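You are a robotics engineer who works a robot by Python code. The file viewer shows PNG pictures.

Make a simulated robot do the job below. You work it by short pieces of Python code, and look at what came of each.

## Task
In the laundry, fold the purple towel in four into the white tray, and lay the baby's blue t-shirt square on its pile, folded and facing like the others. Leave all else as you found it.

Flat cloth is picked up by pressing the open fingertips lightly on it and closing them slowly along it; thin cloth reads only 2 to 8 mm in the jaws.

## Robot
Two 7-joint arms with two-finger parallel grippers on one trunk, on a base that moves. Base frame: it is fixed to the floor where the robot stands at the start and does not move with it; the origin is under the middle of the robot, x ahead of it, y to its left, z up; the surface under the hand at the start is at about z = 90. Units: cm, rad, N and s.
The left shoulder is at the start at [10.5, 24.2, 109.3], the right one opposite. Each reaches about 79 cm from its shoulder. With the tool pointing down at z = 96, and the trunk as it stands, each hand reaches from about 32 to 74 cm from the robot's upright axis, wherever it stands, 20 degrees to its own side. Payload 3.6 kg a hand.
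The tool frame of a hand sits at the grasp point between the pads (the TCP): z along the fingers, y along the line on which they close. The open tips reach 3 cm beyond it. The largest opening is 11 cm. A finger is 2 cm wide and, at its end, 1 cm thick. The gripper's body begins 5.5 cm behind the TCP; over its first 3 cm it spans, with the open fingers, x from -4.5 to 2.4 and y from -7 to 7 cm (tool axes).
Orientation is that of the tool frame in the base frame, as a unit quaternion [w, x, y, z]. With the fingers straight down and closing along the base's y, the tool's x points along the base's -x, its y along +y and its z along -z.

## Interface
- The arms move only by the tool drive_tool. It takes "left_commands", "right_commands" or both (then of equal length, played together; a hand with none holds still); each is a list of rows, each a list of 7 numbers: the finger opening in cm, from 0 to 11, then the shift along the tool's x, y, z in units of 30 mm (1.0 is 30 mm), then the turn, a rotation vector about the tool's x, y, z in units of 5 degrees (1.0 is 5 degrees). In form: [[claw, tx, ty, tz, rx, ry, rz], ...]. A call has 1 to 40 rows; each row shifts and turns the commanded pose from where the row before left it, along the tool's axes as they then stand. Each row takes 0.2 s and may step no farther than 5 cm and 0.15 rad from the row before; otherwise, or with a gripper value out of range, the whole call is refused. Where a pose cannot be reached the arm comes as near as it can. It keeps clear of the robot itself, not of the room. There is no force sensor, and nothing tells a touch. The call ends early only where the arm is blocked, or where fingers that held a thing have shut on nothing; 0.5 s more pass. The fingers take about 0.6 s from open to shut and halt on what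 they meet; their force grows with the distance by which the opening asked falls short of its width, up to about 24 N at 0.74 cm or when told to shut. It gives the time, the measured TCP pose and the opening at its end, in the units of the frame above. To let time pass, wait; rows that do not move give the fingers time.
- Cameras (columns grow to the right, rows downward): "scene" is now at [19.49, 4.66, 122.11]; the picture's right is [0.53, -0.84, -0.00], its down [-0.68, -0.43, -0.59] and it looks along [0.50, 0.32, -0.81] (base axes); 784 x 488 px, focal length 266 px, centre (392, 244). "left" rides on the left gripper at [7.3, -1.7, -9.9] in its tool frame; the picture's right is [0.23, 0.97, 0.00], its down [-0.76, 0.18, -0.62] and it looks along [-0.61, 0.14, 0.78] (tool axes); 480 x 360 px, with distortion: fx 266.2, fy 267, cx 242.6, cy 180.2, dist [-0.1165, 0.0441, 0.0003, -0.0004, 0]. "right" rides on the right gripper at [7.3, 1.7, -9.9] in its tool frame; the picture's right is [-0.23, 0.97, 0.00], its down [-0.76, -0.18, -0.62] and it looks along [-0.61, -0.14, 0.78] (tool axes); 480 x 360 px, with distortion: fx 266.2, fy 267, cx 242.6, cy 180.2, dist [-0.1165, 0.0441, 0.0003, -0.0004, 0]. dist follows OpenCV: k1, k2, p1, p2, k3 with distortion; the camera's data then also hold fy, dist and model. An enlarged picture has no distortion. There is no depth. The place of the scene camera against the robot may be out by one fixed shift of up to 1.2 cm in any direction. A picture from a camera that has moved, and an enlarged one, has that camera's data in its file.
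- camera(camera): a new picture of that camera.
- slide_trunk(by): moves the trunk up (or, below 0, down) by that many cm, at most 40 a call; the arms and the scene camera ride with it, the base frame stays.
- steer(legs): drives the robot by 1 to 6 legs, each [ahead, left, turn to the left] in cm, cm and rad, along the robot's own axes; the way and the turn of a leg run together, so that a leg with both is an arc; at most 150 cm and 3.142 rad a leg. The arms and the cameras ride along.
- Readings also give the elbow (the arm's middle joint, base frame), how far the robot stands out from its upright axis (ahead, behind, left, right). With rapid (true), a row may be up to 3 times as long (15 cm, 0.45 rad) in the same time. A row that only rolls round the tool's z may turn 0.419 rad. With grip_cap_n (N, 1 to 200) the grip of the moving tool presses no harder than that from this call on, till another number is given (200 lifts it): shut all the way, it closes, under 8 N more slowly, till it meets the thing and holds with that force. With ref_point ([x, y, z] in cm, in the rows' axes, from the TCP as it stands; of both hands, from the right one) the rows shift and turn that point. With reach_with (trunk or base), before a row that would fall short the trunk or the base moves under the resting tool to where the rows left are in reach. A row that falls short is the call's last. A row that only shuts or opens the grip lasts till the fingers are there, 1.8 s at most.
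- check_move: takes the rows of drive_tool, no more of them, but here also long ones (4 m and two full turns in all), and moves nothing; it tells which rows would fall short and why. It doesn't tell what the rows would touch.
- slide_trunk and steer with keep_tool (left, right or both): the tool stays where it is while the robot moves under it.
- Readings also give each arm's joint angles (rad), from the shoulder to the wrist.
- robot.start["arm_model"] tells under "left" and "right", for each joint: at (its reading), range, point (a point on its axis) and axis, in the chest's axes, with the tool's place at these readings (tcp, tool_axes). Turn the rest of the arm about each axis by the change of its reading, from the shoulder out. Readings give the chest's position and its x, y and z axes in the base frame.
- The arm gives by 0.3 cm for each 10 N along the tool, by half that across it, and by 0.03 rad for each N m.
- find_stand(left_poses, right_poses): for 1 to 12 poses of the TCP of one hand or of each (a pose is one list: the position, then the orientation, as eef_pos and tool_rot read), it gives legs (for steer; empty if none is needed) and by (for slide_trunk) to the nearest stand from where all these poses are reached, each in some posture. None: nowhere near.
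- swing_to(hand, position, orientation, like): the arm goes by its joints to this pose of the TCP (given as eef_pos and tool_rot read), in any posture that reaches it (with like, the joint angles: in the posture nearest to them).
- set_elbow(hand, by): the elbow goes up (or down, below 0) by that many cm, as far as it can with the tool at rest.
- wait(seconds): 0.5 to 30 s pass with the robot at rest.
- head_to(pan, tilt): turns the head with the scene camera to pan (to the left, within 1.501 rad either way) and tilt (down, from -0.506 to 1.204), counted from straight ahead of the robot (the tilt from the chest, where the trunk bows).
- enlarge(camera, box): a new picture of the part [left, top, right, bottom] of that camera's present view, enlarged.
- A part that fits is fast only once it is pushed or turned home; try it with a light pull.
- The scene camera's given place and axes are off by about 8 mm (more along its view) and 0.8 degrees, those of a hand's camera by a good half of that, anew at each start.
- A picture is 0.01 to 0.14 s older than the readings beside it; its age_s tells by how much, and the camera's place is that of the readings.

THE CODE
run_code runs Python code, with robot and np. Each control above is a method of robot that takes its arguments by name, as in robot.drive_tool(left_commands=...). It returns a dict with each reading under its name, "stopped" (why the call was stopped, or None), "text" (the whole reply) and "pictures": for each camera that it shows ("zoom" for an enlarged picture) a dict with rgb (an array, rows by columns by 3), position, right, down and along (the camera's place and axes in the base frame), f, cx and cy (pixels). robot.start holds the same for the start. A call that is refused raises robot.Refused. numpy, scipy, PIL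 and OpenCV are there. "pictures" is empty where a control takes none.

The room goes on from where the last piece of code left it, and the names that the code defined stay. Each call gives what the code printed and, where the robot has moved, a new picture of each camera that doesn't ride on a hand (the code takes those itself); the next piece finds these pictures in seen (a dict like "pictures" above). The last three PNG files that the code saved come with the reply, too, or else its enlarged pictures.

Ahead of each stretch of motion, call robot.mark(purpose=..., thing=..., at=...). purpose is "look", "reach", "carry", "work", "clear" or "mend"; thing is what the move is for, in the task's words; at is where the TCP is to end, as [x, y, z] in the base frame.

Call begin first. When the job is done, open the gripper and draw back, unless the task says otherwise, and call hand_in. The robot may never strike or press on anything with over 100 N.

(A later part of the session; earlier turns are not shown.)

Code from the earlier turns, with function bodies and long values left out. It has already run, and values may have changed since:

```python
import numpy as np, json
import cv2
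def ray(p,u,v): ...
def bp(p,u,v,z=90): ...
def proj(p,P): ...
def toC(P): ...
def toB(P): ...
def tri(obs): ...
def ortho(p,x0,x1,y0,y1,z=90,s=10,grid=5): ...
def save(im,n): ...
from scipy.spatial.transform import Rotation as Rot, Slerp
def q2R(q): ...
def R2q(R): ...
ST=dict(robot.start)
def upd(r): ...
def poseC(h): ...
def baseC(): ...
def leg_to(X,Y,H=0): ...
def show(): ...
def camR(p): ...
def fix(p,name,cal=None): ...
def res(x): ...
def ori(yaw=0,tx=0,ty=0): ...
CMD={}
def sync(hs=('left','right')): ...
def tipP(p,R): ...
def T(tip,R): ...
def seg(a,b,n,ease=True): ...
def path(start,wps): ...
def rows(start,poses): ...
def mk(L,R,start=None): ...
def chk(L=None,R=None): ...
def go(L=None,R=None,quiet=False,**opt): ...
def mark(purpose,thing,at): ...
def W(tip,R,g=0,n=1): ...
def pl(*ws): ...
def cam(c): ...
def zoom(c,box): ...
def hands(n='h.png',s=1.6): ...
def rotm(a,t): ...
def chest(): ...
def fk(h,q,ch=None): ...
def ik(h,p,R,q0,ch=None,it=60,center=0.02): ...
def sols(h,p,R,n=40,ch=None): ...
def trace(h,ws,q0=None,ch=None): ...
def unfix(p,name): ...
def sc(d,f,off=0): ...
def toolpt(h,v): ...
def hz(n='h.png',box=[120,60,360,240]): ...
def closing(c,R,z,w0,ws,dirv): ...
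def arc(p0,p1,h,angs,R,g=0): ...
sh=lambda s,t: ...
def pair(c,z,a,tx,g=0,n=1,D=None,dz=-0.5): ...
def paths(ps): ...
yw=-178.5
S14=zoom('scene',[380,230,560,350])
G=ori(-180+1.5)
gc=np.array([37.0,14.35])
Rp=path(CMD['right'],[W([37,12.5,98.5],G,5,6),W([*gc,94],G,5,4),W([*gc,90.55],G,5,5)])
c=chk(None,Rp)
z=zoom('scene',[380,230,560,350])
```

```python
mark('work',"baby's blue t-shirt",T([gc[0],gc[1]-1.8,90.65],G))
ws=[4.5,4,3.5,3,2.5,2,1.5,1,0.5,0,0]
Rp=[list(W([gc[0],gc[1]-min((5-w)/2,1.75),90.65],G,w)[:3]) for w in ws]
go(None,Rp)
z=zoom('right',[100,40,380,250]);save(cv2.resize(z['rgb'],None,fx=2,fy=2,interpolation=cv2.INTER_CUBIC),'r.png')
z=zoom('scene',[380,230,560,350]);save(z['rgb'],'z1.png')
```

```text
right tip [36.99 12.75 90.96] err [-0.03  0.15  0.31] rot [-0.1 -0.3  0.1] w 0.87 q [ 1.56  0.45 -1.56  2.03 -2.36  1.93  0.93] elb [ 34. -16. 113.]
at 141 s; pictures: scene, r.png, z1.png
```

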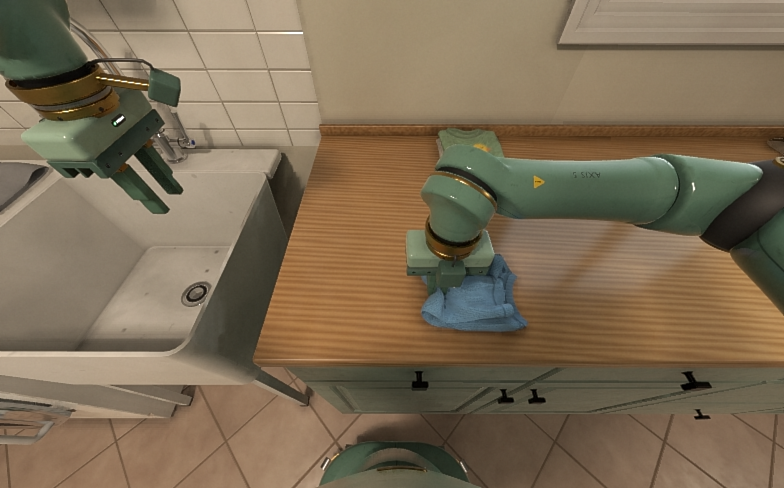

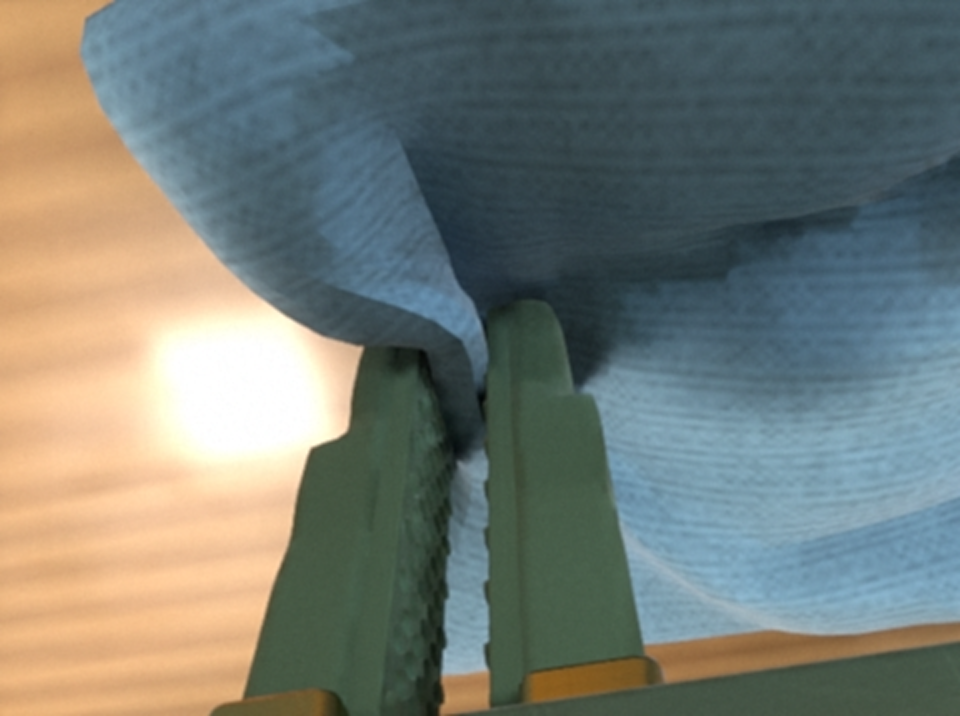

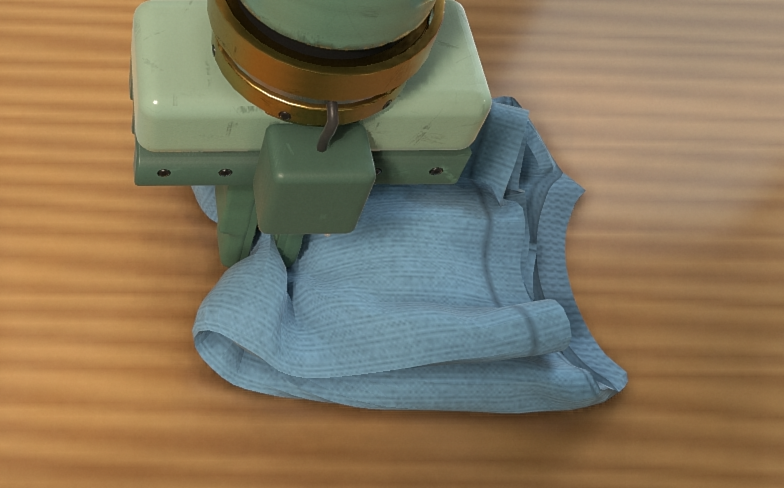

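```python
Rp=path(CMD['right'],[W([37,12.4,92.5],G,0,2),W([38,8,103],G,0,7),W([43,5,109],ori(-200,5),0,6),W([57,2,111],ori(-245,28),0,10),W([70,1,111],ori(-270,48),0,9)])
trace('right',Rp[::4])
c=chk(None,Rp)
mark('carry',"baby's blue t-shirt",Rp[-1][0])
if 'every' in c['text']:
    go(None,Rp[:9])
    La,Ra=hands()
    z=zoom('scene',[380,150,600,350]);save(z['rgb'],'z1.png')
```

```text
right [37. 13. 92.] [ 1.72  0.45 -1.71  2.03 -2.17  1.74  1.03] err 0.0 elb [ 35. -16. 117.] mg 0.48
right [37. 11. 97.] [ 1.86  0.51 -1.69  2.07 -2.04  1.77  0.98] err 0.0 elb [ 34. -18. 121.] mg 0.45
right [ 38.   8. 103.] [ 2.    0.6  -1.64  2.06 -1.93  1.87  0.83] err 0.0 elb [ 32. -20. 125.] mg 0.45
right [ 41.   6. 108.] [ 2.09  0.64 -1.61  1.98 -1.93  1.95  0.93] err 0.0 elb [ 30. -22. 127.] mg 0.54
right [ 45.   4. 110.] [ 2.11  0.67 -1.61  1.89 -1.99  1.93  1.11] err 0.0 elb [ 30. -22. 128.] mg 0.62
right [ 51.   3. 111.] [ 2.1   0.69 -1.63  1.82 -2.1   1.82  1.38] err 0.0 elb [ 30. -23. 127.] mg 0.7
right [ 57.   2. 111.] [ 2.11  0.65 -1.69  1.71 -2.19  1.68  1.71] err 0.0 elb [ 30. -22. 127.] mg 0.67
right [ 63.   1. 111.] [ 2.07  0.63 -1.73  1.6  -2.25  1.48  1.94] err 0.0 elb [ 31. -21. 127.] mg 0.61
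right [ 69.   1. 111.] [ 2.03  0.57 -1.77  1.46 -2.33  1.28  2.21] err 0.0 elb [ 32. -19. 126.] mg 0.53
every row is in reach
right tip [ 37.93   8.09 102.92] err [-0.07  0.09 -0.08] rot [ 0.1 -0.1  0. ] w 0.78 q [ 1.82  0.59 -1.43  2.07 -2.13  2.1   0.75] elb [ 33. -20. 121.]
at 144 s; pictures: scene, h.png, z1.png
```

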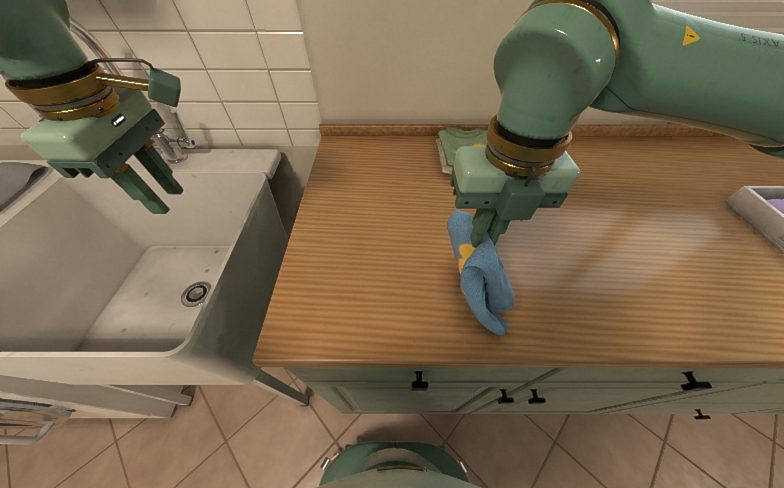

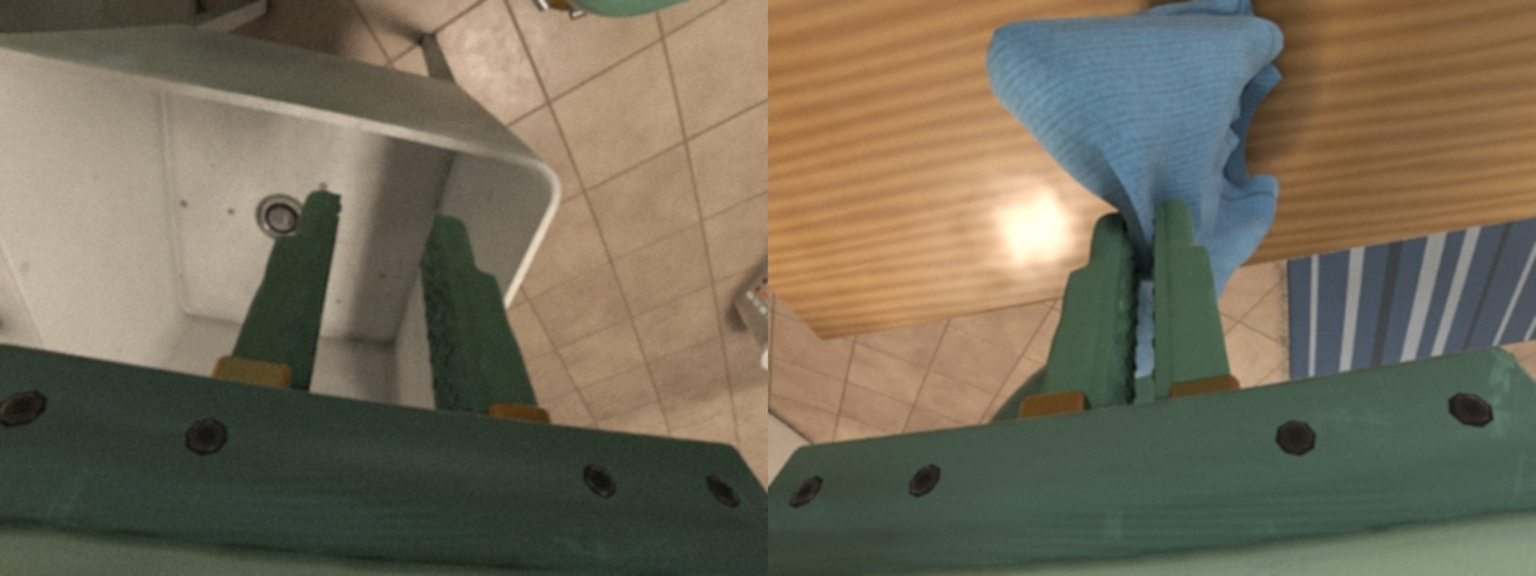

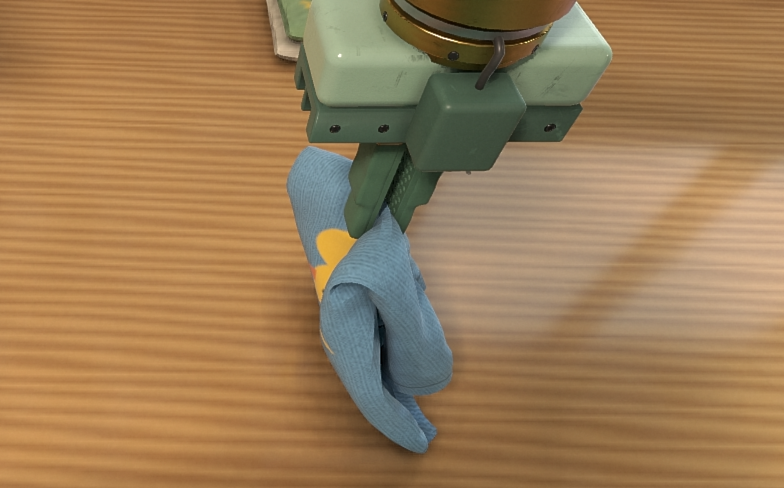

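```python
Rp=path(CMD['right'],[W([42,5.5,110],ori(-197,4),0,6),W([56,2,113],ori(-243,27),0,10),W([70,1,113],ori(-270,48),0,9)])
c=chk(None,Rp)
mark('carry',"baby's blue t-shirt",Rp[-1][0])
if 'every' in c['text']:
    go(None,Rp)
    La,Ra=hands()
    S15=zoom('scene',[390,30,630,200]);save(S15['rgb'],'z1.png')
```

```text
every row is in reach
right tip [ 70.     1.   112.97] err [-0.   -0.   -0.03] rot [-0.1  0.   0.2] w 0.74 q [ 1.81  0.54 -1.38  1.4  -2.62  1.5   2.03] elb [ 34. -19. 121.]
at 150 s; pictures: scene, h.png, z1.png
```

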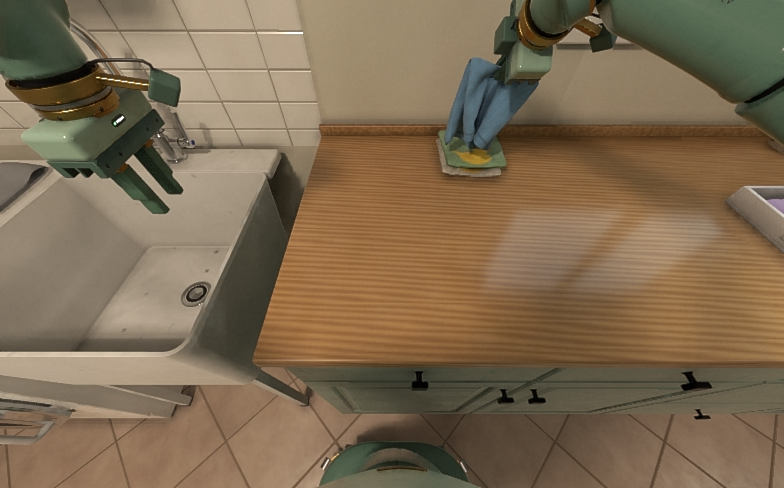

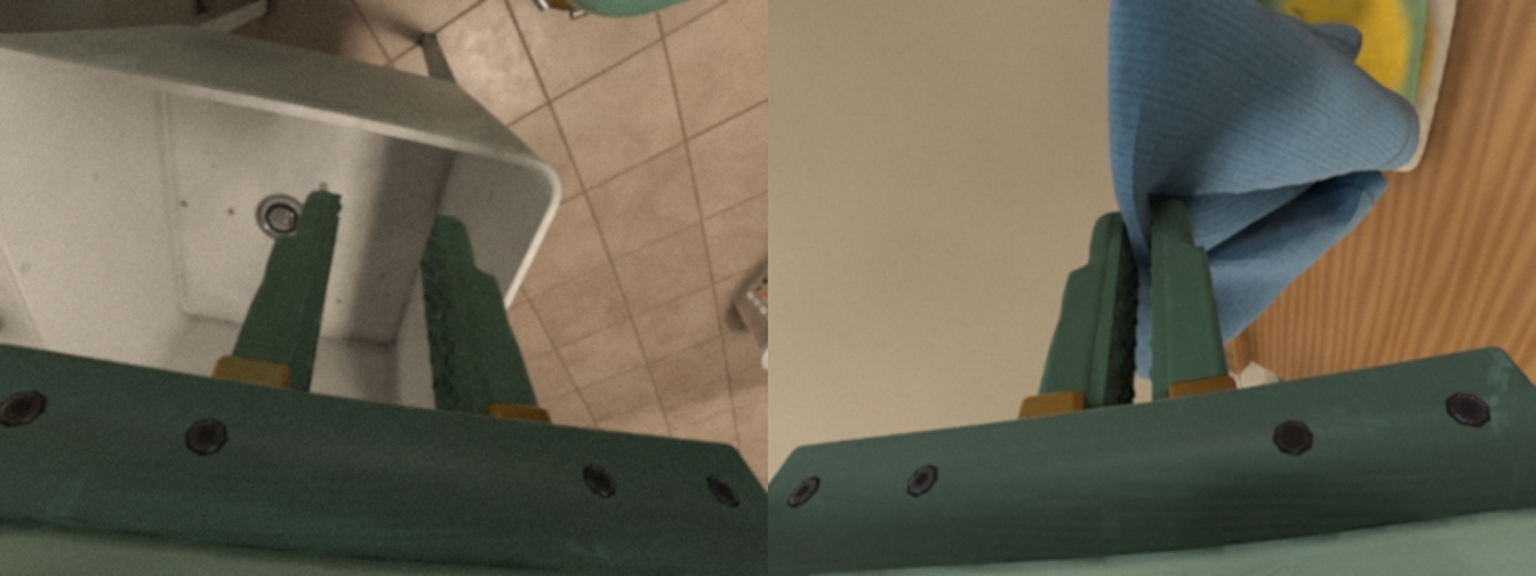

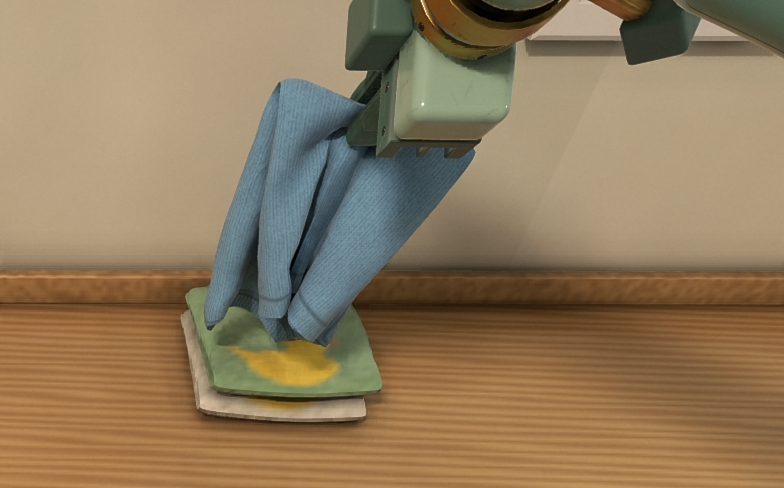

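```python
z=zoom('scene',[425,90,525,185]);save(z['rgb'],'z1.png');S16=z
zr=zoom('right',[240,0,480,180]);save(cv2.resize(zr['rgb'],None,fx=2,fy=2,interpolation=cv2.INTER_CUBIC),'r.png')
for n,a,b in[('hemR',(310,338),(1415,150)),('hemL',(275,317),(1385,185))]:
    P,e=tri([(S15,*a),(Ra,(b[0]-768)/1.6,b[1]/1.6)]);print(n,toC(P).round(1),e)
for k,(u,v,zz) in dict(gNL=(213,388,94),gNR=(383,385,93.6),gFL=(186,293,94.2),yNL=(198,410,91.7),yNR=(366,415,91.4)).items(): print(k,toC(bp(S15,u,v,zz)).round(1))
print(toC(Ra['position']))
```

```text
hemR [ 65.8   2.4 100.7] [array([-2.8, -3.4]), array([ 3.8, -3.4])]
hemL [ 67.2   4.6 101.2] [array([1. , 1.4]), array([-1.3,  1.2])]
gNL [68.7  7.9 94. ]
gNR [70.1 -6.6 93.6]
gFL [83.4  8.9 94.2]
yNL [68.8  8.8 91.7]
yNR [68.9 -5.6 91.4]
[ 59.21669093  -6.30827835 120.18728147]
at 152 s; pictures: z1.png, r.png
```

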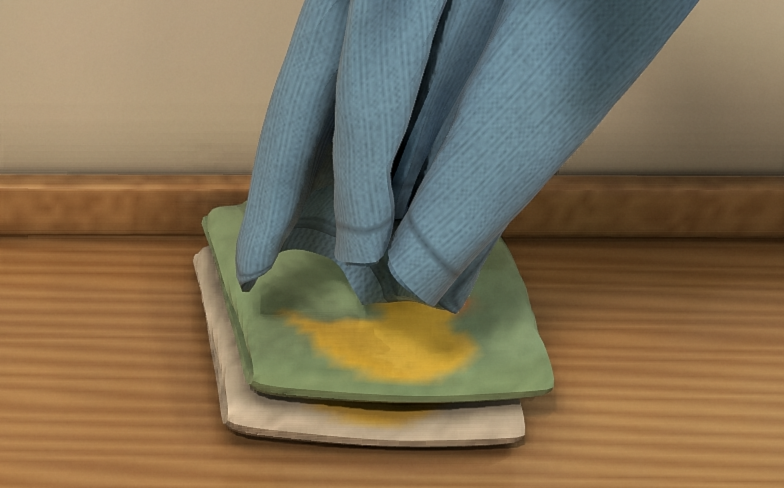

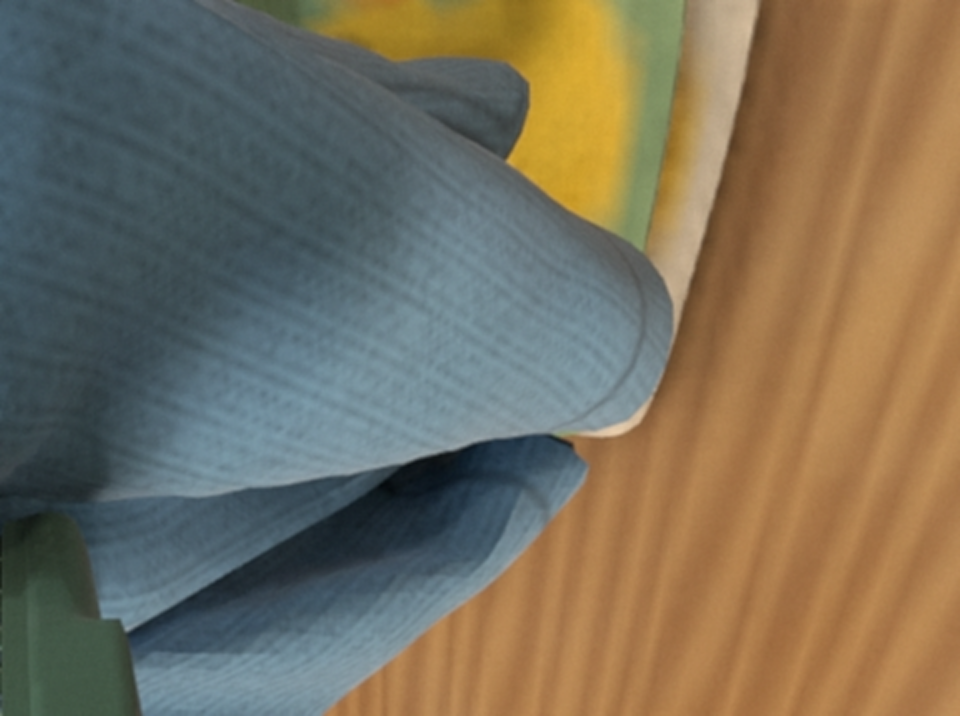

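```python
cp,cR=chest();b=baseC()
def chest_at(X,Y,H):
    Rz=Rot.from_euler('z',H-b[2]).as_matrix();return np.array([X,Y,0])+Rz@(cp-np.array([b[0],b[1],0])),Rz@cR
ch=chest_at(-1.6,18,0.7)
trace('right',[W([70,1,113],ori(-270,48)),W([72,1,113],ori(-270,-10)),W([78,1,112],ori(-270,5)),W([82.5,1,110],ori(-270,14)),W([77,1,104],ori(-270,20)),W([71.5,1,96.5],ori(-270,45))],ch=ch)
leg=leg_to(-1.6,18,0.7);print(leg)
mark('carry',"baby's blue t-shirt",CMD['right'][0])
r=upd(robot.steer(legs=[leg],keep_tool='right'));show();print(ST['stands out'])
r=upd(robot.head_to(pan=-1.02,tilt=0.62));sync()
```

```text
right [ 70.   1. 113.] [ 1.52  1.77 -1.06  2.08 -2.59  1.64  2.1 ] err 0.0 elb [ 37. -22. 120.] mg 0.28
right [ 72.   1. 113.] [ 2.36  0.99 -2.2   0.65 -2.28  2.56  0.84] err 0.0 elb [ 48.  -4. 128.] mg 0.31
right [ 78.   1. 112.] [ 2.25  1.02 -1.94  0.65 -2.26  2.18  1.09] err 0.0 elb [ 49.  -4. 126.] mg 0.6
right [ 82.   1. 110.] [ 2.13  1.01 -1.83  0.58 -2.2   1.9   1.2 ] err 0.0 elb [ 49.  -3. 125.] mg 0.55
right [ 77.   1. 104.] [ 1.99  1.41 -1.66  1.36 -2.32  1.77  1.67] err 0.0 elb [ 45. -14. 120.] mg 0.54
right [72.  1. 96.] [ 1.53  1.74 -1.59  2.02 -2.73  1.19  2.54] err 0.0 elb [ 38. -21. 118.] mg 0.13
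[0.3669606972138322, -0.8699698482901981, 0.694]
t 158.0 stopped None base [-1.616 18.322  0.716] chest [  2.6  21.7 118.1] trunk [-29.4, 46.9]
left [ 10.34  72.09 108.08] z [ 0.  0. -1.] y [-0.76 -0.65 -0.  ] w 2.88 q [2.238, 1.122, -1.899, 1.929, -1.979, 1.986, -1.454] elb [-19.  71. 125.]
right [ 67.94   1.93 115.01] z [ 0.74  0.01 -0.67] y [-0.67 -0.01 -0.74] w 0.74 q [1.815, 1.749, -1.304, 2.079, -2.648, 1.724, 2.032] elb [ 38. -21. 118.]
[50.0, 30.0, 58.0, 62.0]
at 160 s; pictures: scene
```

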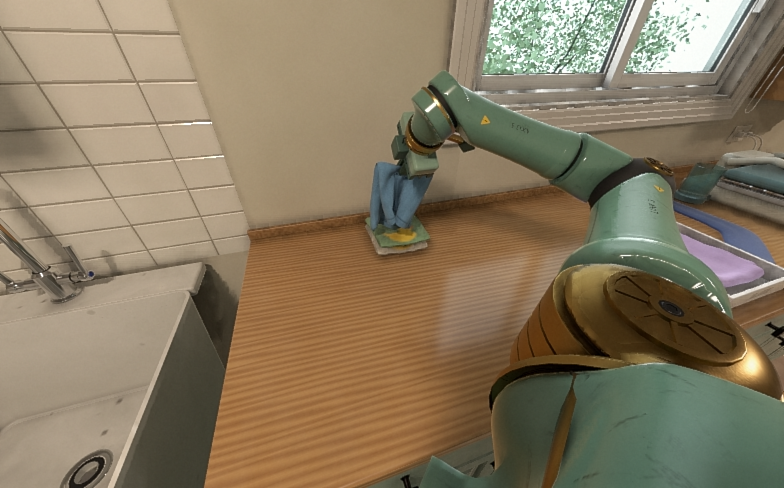

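```python
Rp=path(CMD['right'],[W([71.5,1.3,113.5],ori(-270,20),0,6),W([73,1,113.5],ori(-270,-6),0,7)])
c=chk(None,Rp)
mark('carry',"baby's blue t-shirt",Rp[-1][0])
if 'every' in c['text']:
    go(None,Rp)
    Ra=cam('right');save(cv2.resize(Ra['rgb'],None,fx=2,fy=2,interpolation=cv2.INTER_CUBIC),'r.png')
    S16=zoom('scene',[320,140,490,265]);save(S16['rgb'],'z1.png')
```

```text
every row is in reach
right tip [ 73.     0.96 113.48] err [-0.01 -0.04 -0.02] rot [ 0.1 -0.2 -0. ] w 0.74 q [ 2.2   1.08 -1.68  0.73 -2.82  2.76  0.71] elb [ 49.  -5. 125.]
at 164 s; pictures: scene, r.png, z1.png
```

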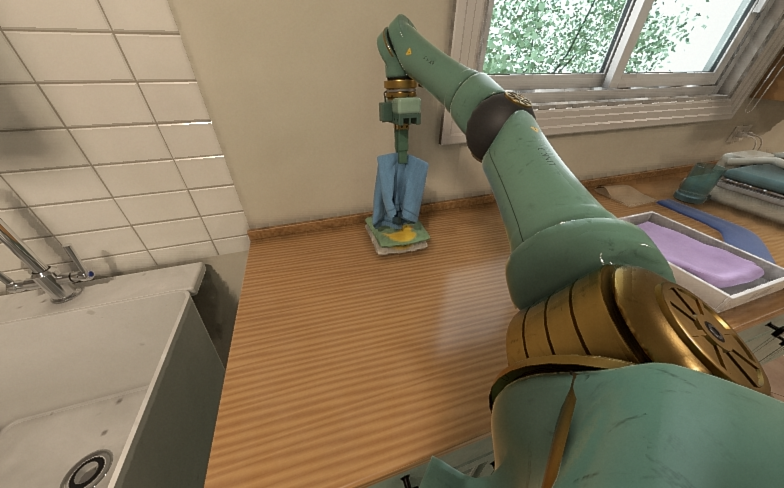

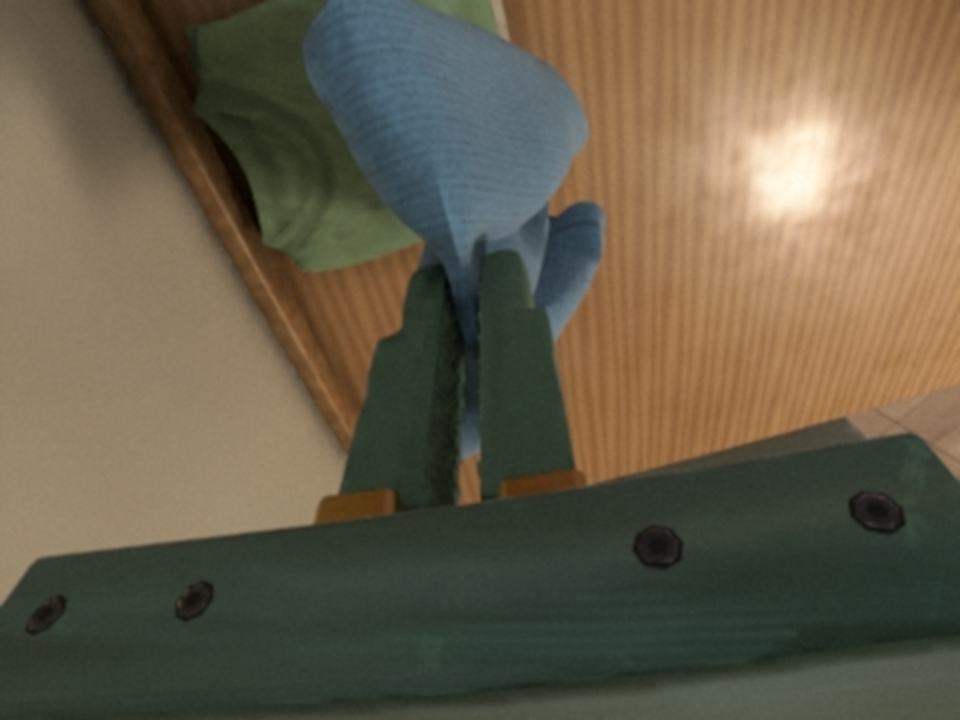

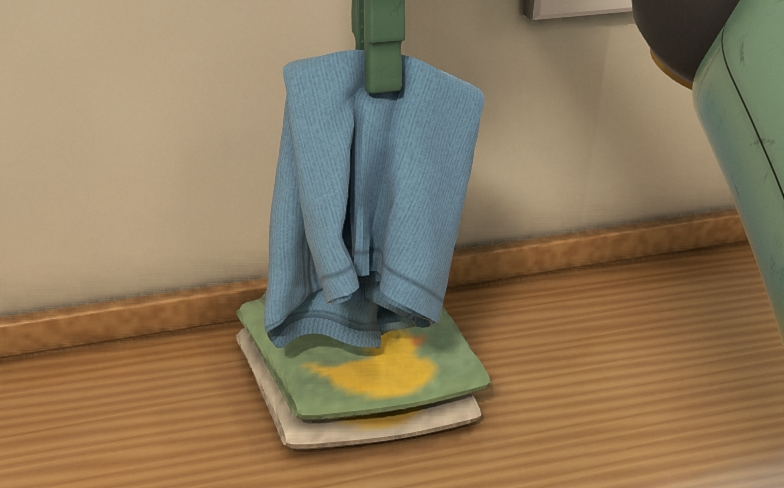

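```python
def line_XZ(o):
    A=[];b=[]
    for p,u,v in o:
        d=toC(ray(p,u,v));c=toC(p['position']);n=np.array([-d[2],d[0]]);n/=np.linalg.norm(n);A.append(n);b.append(n@c[[0,2]])
    return np.linalg.lstsq(np.array(A),np.array(b),rcond=None)[0]
print('wall/top of splash',line_XZ([(Ra,205/2,200/2),(S16,100,315)]),'splash foot',line_XZ([(Ra,262/2,200/2+0),(S16,100,347)]))
for n,a,b in[('gFL',(237,310),(303,271)),('hemL',(340,300),(598,215))]:
    P,e=tri([(S16,*a),(Ra,b[0]/2,b[1]/2)]);print(n,toC(P).round(1),e)
for k,(u,v,zz) in dict(gNL=(299,415,94),gNR=(490,382,93.6),gFL=(237,310,94.2),yNL=(285,445,91.7),yNR=(480,417,91.4)).items(): print(k,toC(bp(S16,u,v,zz)).round(1))
for k,(u,v,zz) in dict(gFL=(303,271,94.2),neckL=(264,243,94),neckR=(195,110,94),gFR=(190,30,94)).items(): print('hand',k,toC(bp(Ra,u/2,v/2,zz)).round(1))
save(ortho(Ra,62,94,-12,16,z=94.1,s=25,grid=2),'o1.png')
```

```text
wall/top of splash [89.92666146 91.5006847 ] splash foot [86.77080057 90.42407988]
gFL [85.6  8.4 92.6] [array([1.6, 1. ]), array([-0.2,  1. ])]
hemL [ 67.2   5.1 103. ] [array([4.5, 1.7]), array([-0.7,  3. ])]
gNL [68.7  7.8 94. ]
gNR [69.4 -6.3 93.6]
gFL [83.1  8.9 94.2]
yNL [68.7  8.8 91.7]
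yNR [68.5 -5.3 91.4]
hand gFL [84.9  7.5 94.2]
hand neckL [86.5  5.  94. ]
hand neckR [86.6 -3.5 94. ]
hand gFR [84.8 -7.1 94. ]
at 164 s; pictures: o1.png
```

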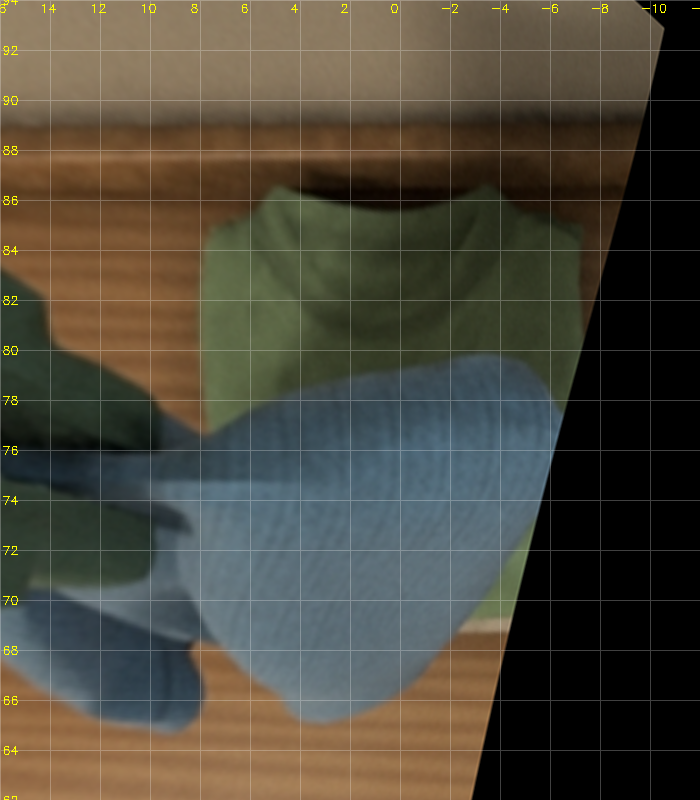

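```python
Yp=0.8
Rp=path(CMD['right'],[W([79,Yp,112.5],ori(-270,8),0,5),W([83,Yp,110],ori(-270,18),0,5),W([81.5,Yp,107.7],ori(-270,17),0,4),W([79.5,Yp,105.5],ori(-270,15),0,4)])
c=chk(None,Rp)
mark('carry',"baby's blue t-shirt",Rp[-1][0])
def look2(box=[340,160,470,265]):
    global Ra,S16
    Ra=cam('right');save(cv2.resize(Ra['rgb'],None,fx=2,fy=2,interpolation=cv2.INTER_CUBIC),'r.png')
    S16=zoom('scene',box);save(S16['rgb'],'z1.png')
if 'every' in c['text']:
    go(None,Rp);look2()
```

```text
every row is in reach
right tip [ 79.45   0.88 105.47] err [-0.05  0.07 -0.03] rot [ 0.1 -0.   0. ] w 0.74 q [ 1.9   1.28 -1.48  1.06 -2.4   1.93  1.42] elb [ 48. -10. 120.]
at 170 s; pictures: scene, r.png, z1.png
```

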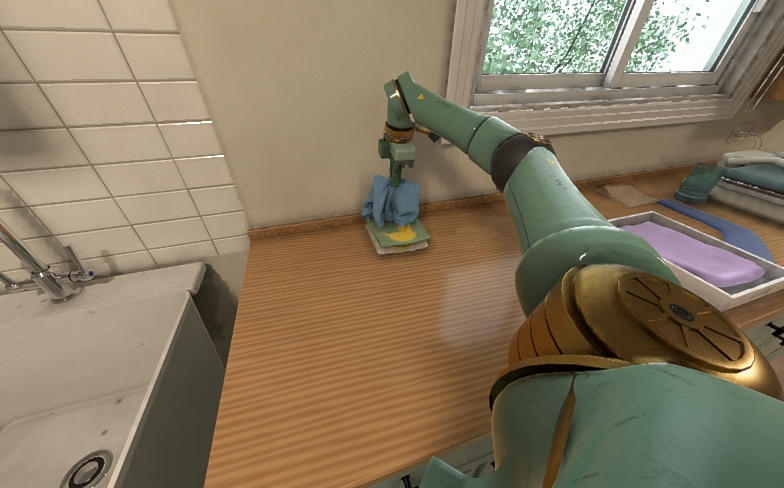

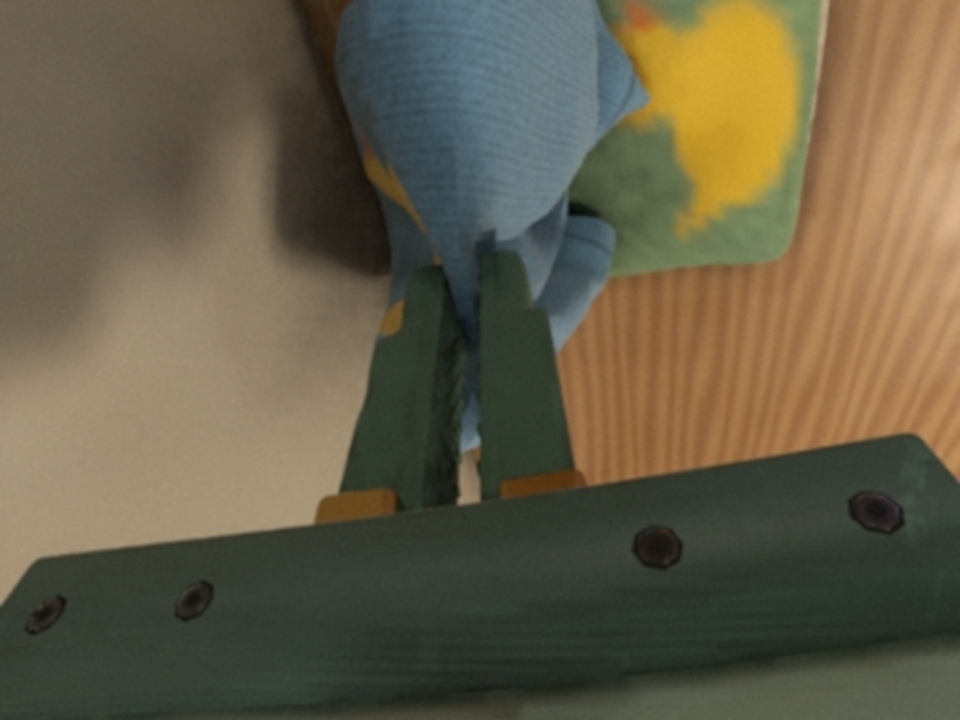

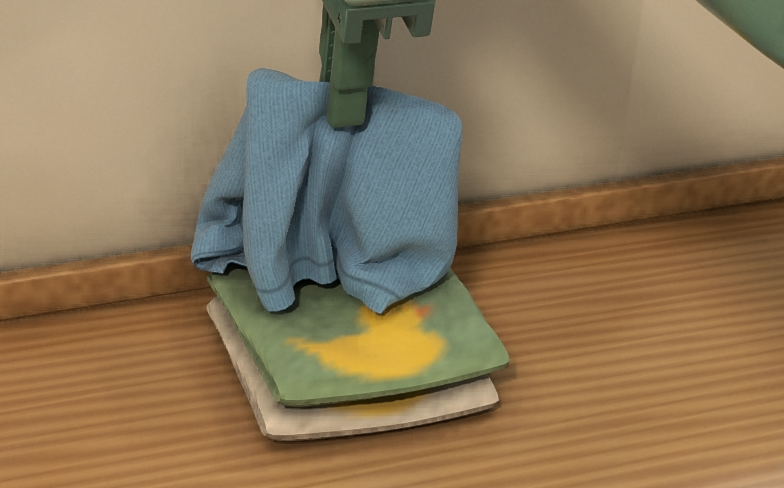

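```python
Rp=path(CMD['right'],[W([75,Yp,105],ori(-270,17),0,4),W([71,Yp,103.3],ori(-270,24),0,4),W([68,Yp,100.3],ori(-270,34),0,5)])
c=chk(None,Rp)
mark('carry',"baby's blue t-shirt",Rp[-1][0])
if 'every' in c['text']:
    go(None,Rp);look2([340,170,470,275])
```

```text
every row is in reach
right tip [ 67.96   0.8  100.3 ] err [-0.04  0.    0.  ] rot [-0.1  0.1  0.2] w 0.74 q [ 1.77  1.8  -1.57  2.06 -2.51  1.53  2.16] elb [ 37. -21. 118.]
at 173 s; pictures: scene, r.png, z1.png
```

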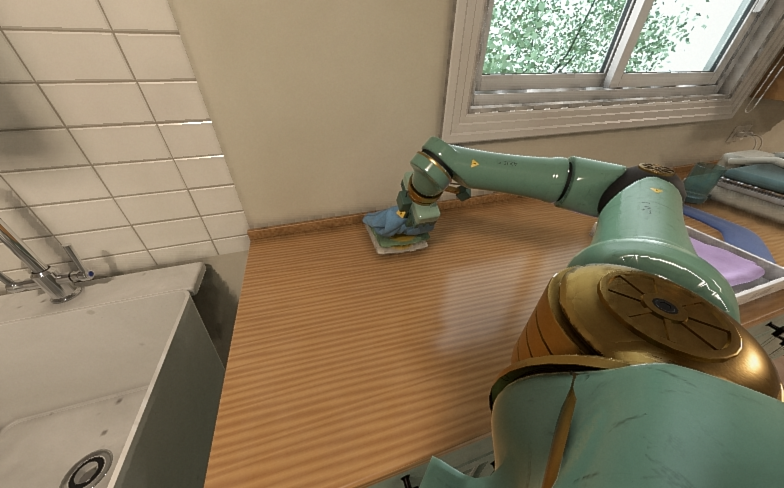

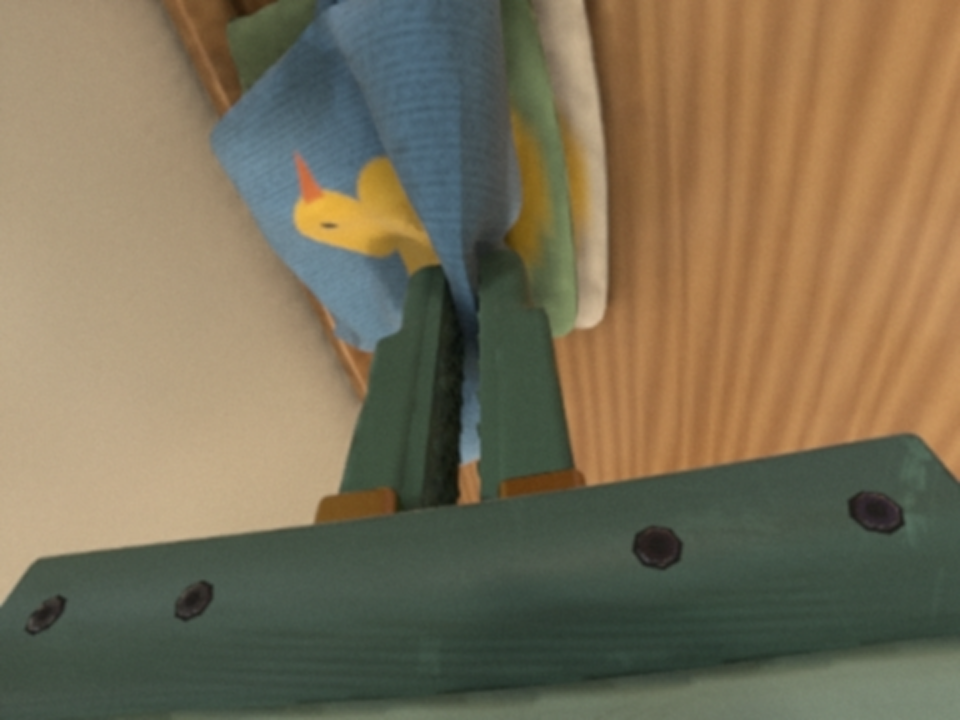

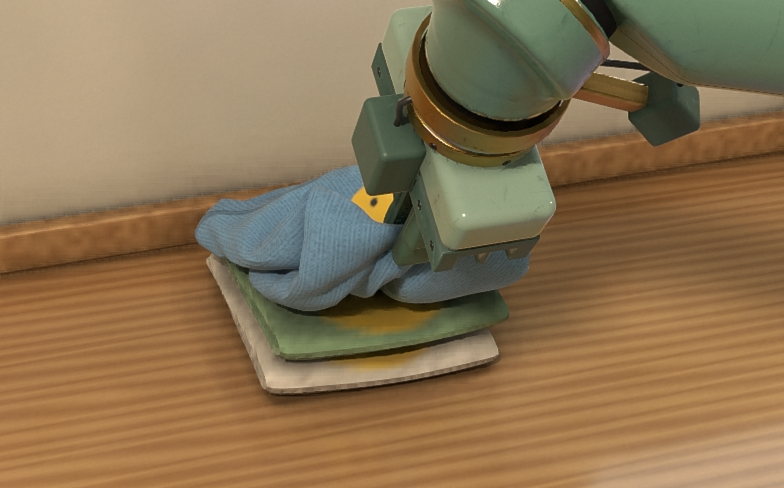

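```python
P,e=tri([(S16,374,202),(Ra,329/2,225/2)]);print('eye',toC(P).round(1),e)
P,e=tri([(S16,205,235),(Ra,355/2,345/2)]);print('left far',toC(P).round(1),e)
print(toC(Ra['position']))
zr=zoom('right',[80,0,300,200]);save(cv2.resize(zr['rgb'],None,fx=2,fy=2,interpolation=cv2.INTER_CUBIC),'r.png')
z=zoom('scene',[355,195,440,250]);save(z['rgb'],'z1.png')
save(ortho(Ra,62,94,-12,16,z=97,s=25,grid=2),'o1.png')
```

```text
eye [75.8  0.2 98.8] [array([-0.3, -1.2]), array([ 0.9, -0.5])]
left far [81.7  9.5 95.5] [array([ -2.1, -12.9]), array([ 6.6, -3.1])]
[ 59.2977641   -6.49978422 109.93407519]
at 173 s; pictures: r.png, z1.png, o1.png
```

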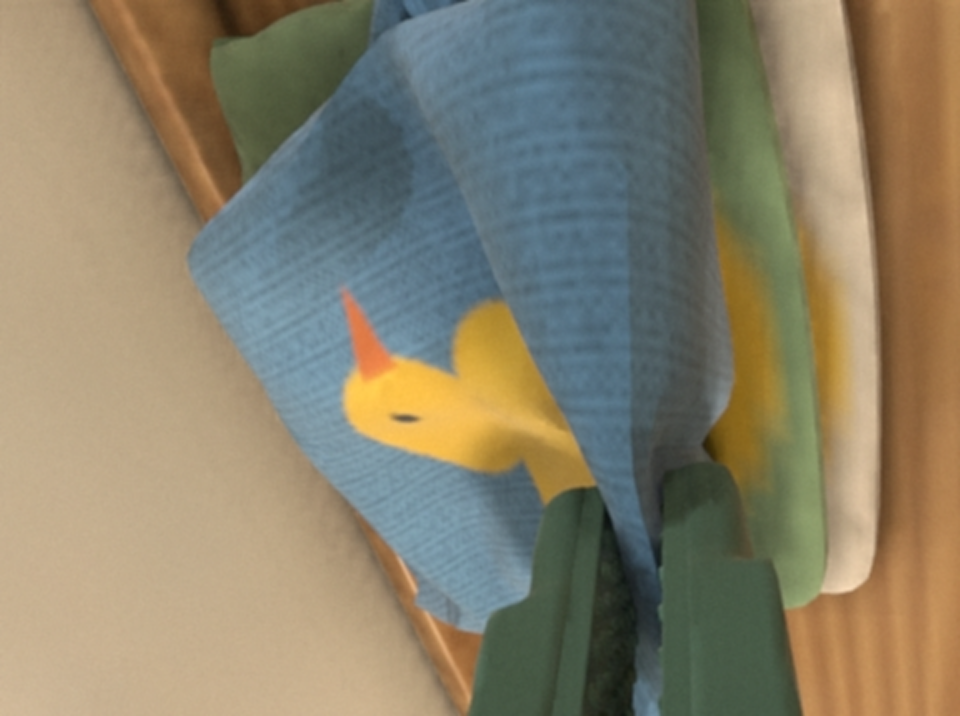

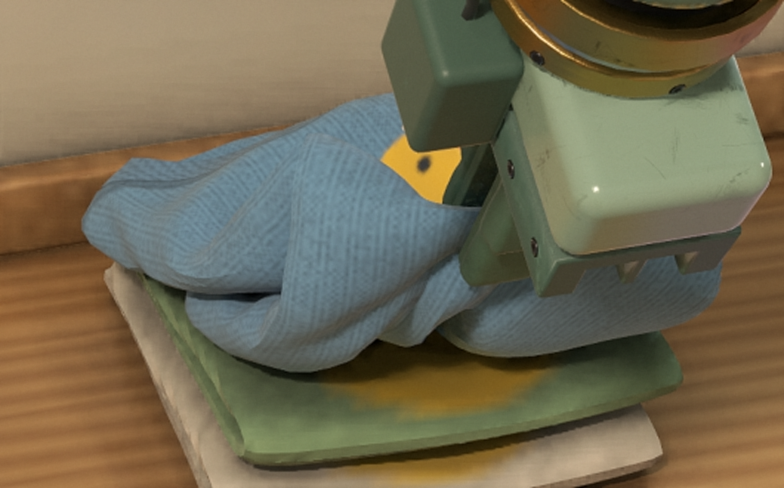

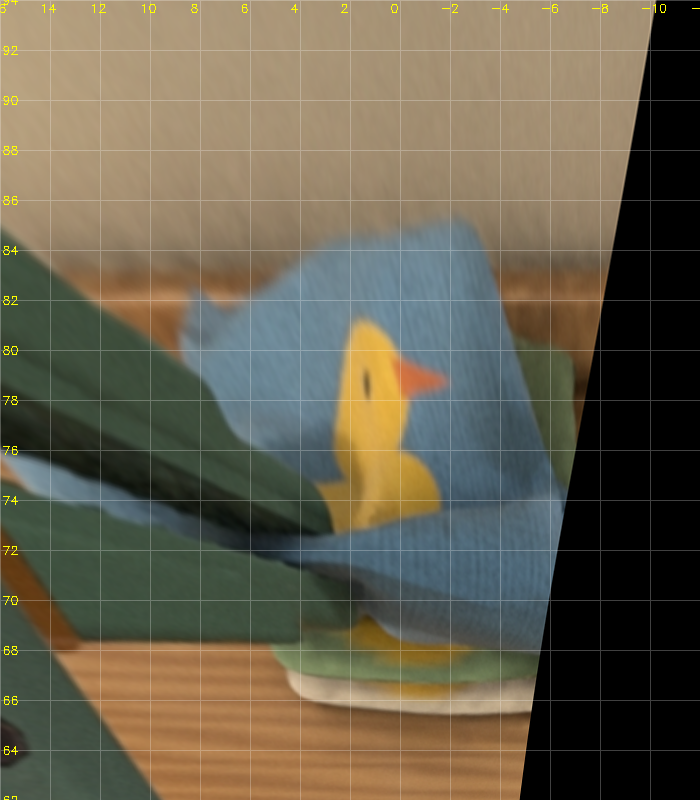

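```python
Rp=path(CMD['right'],[W([69,1.5,108],ori(-270,20),0,6),W([71,6,115],ori(-270,5),0,6),W([75,22,114],ori(-270,6),0,8),W([78,30,111.5],ori(-270,17),0,6)])
c=chk(None,Rp)
mark('mend',"baby's blue t-shirt",Rp[-1][0])
if 'every' in c['text']:
    go(None,Rp);look2([200,130,460,300])
```

```text
every row is in reach
right tip [ 77.93  30.09 111.46] err [-0.07  0.1  -0.04] rot [-0.2 -0.   0.3] w 0.71 q [ 1.97  0.51 -1.53  0.55 -2.45  1.98  1.63] elb [ 49.  13. 125.]
at 179 s; pictures: scene, r.png, z1.png
```

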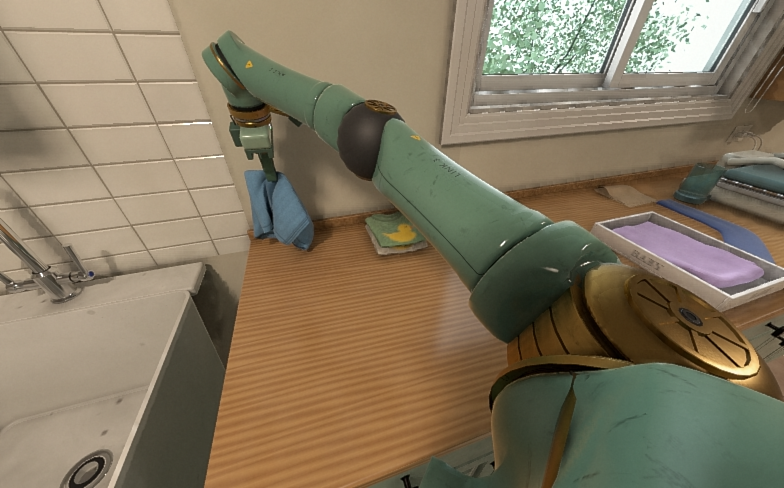

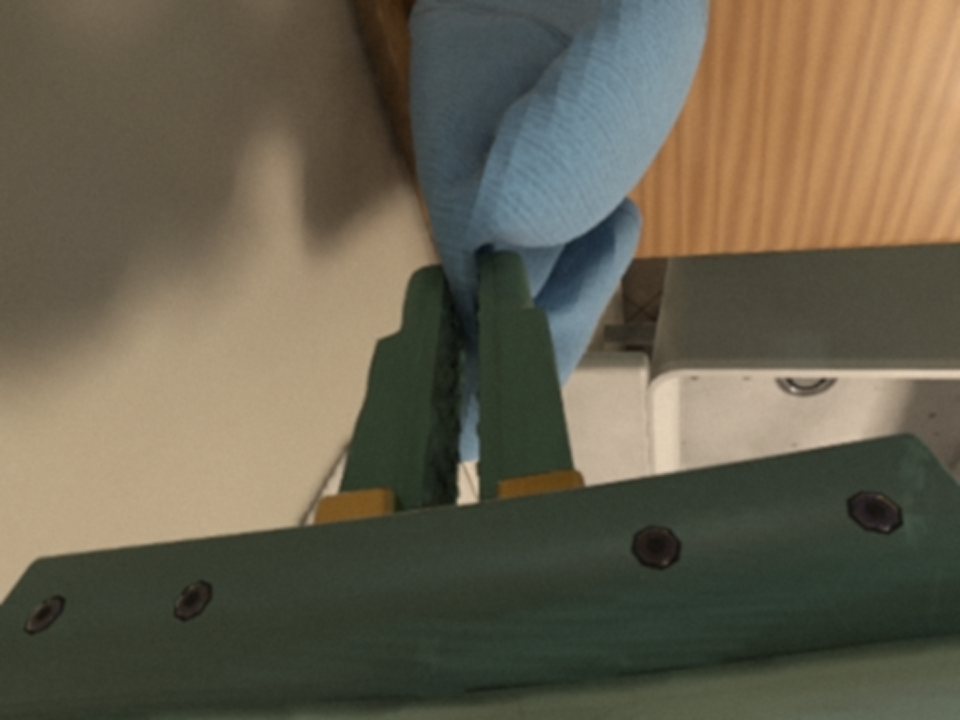

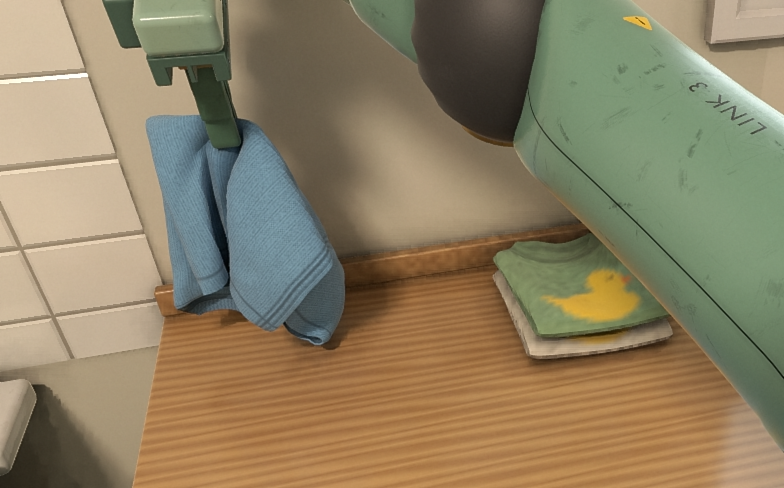

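```python
z=zoom('scene',[225,160,335,260]);save(z['rgb'],'z1.png')
print(toC(bp(z,500,440,91)))
```

```text
[76.96548447 27.89083537 91.        ]
at 180 s; pictures: z1.png
```

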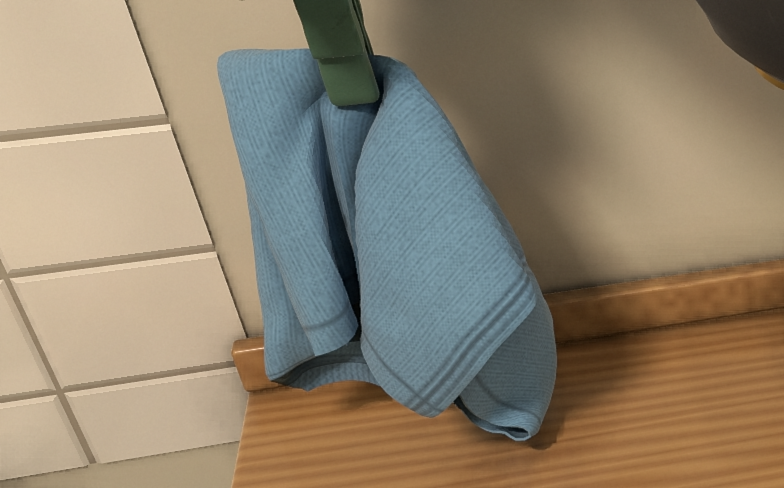

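```python
Rp=path(CMD['right'],[W([68,29.5,115],ori(-245,4),0,7),W([56,28.5,116],ori(-185,0),0,10),W([48.7,27.6,116],ori(-139,0),0,9)])
c=chk(None,Rp)
mark('mend',"baby's blue t-shirt",Rp[-1][0])
if 'every' in c['text']:
    go(None,Rp)
    leg=leg_to(-2,-19,0);print(leg)
    mark('mend',"baby's blue t-shirt",[42,-45,119])
    r=upd(robot.steer(legs=[leg]));r=upd(robot.head_to(pan=-0.25,tilt=0.85));show();sync()
    CMD['right'][2]=0
    hands()
```

```text
every row is in reach
right tip [ 48.61  27.59 115.98] err [-0.1  -0.02 -0.02] rot [ 0.1 -0.1  0.2] w 0.69 q [ 2.31  0.89 -1.67  1.8  -1.97  2.3   0.1 ] elb [ 49.  -0. 130.]
[-13.728411525876204, -35.57588453972107, -0.7160000000000001]
t 190.8 stopped None base [-2.3160e+00 -1.9076e+01 -7.0000e-03] chest [  3.2 -19.2 118.1] trunk [-29.4, 46.9]
left [ 42.26  13.58 108.07] z [ 0.  0. -1.] y [-1.    0.01 -0.  ] w 2.88 q [2.244, 1.121, -1.908, 1.929, -1.976, 1.983, -1.452] elb [ 20.  32. 125.]
right [ 41.66 -45.12 118.95] z [ 0.  0. -1.] y [-0. -1. -0.] w 0.69 q [2.306, 0.892, -1.672, 1.803, -1.974, 2.3, 0.103] elb [ 23. -66. 129.]
at 191 s; pictures: scene, h.png
```

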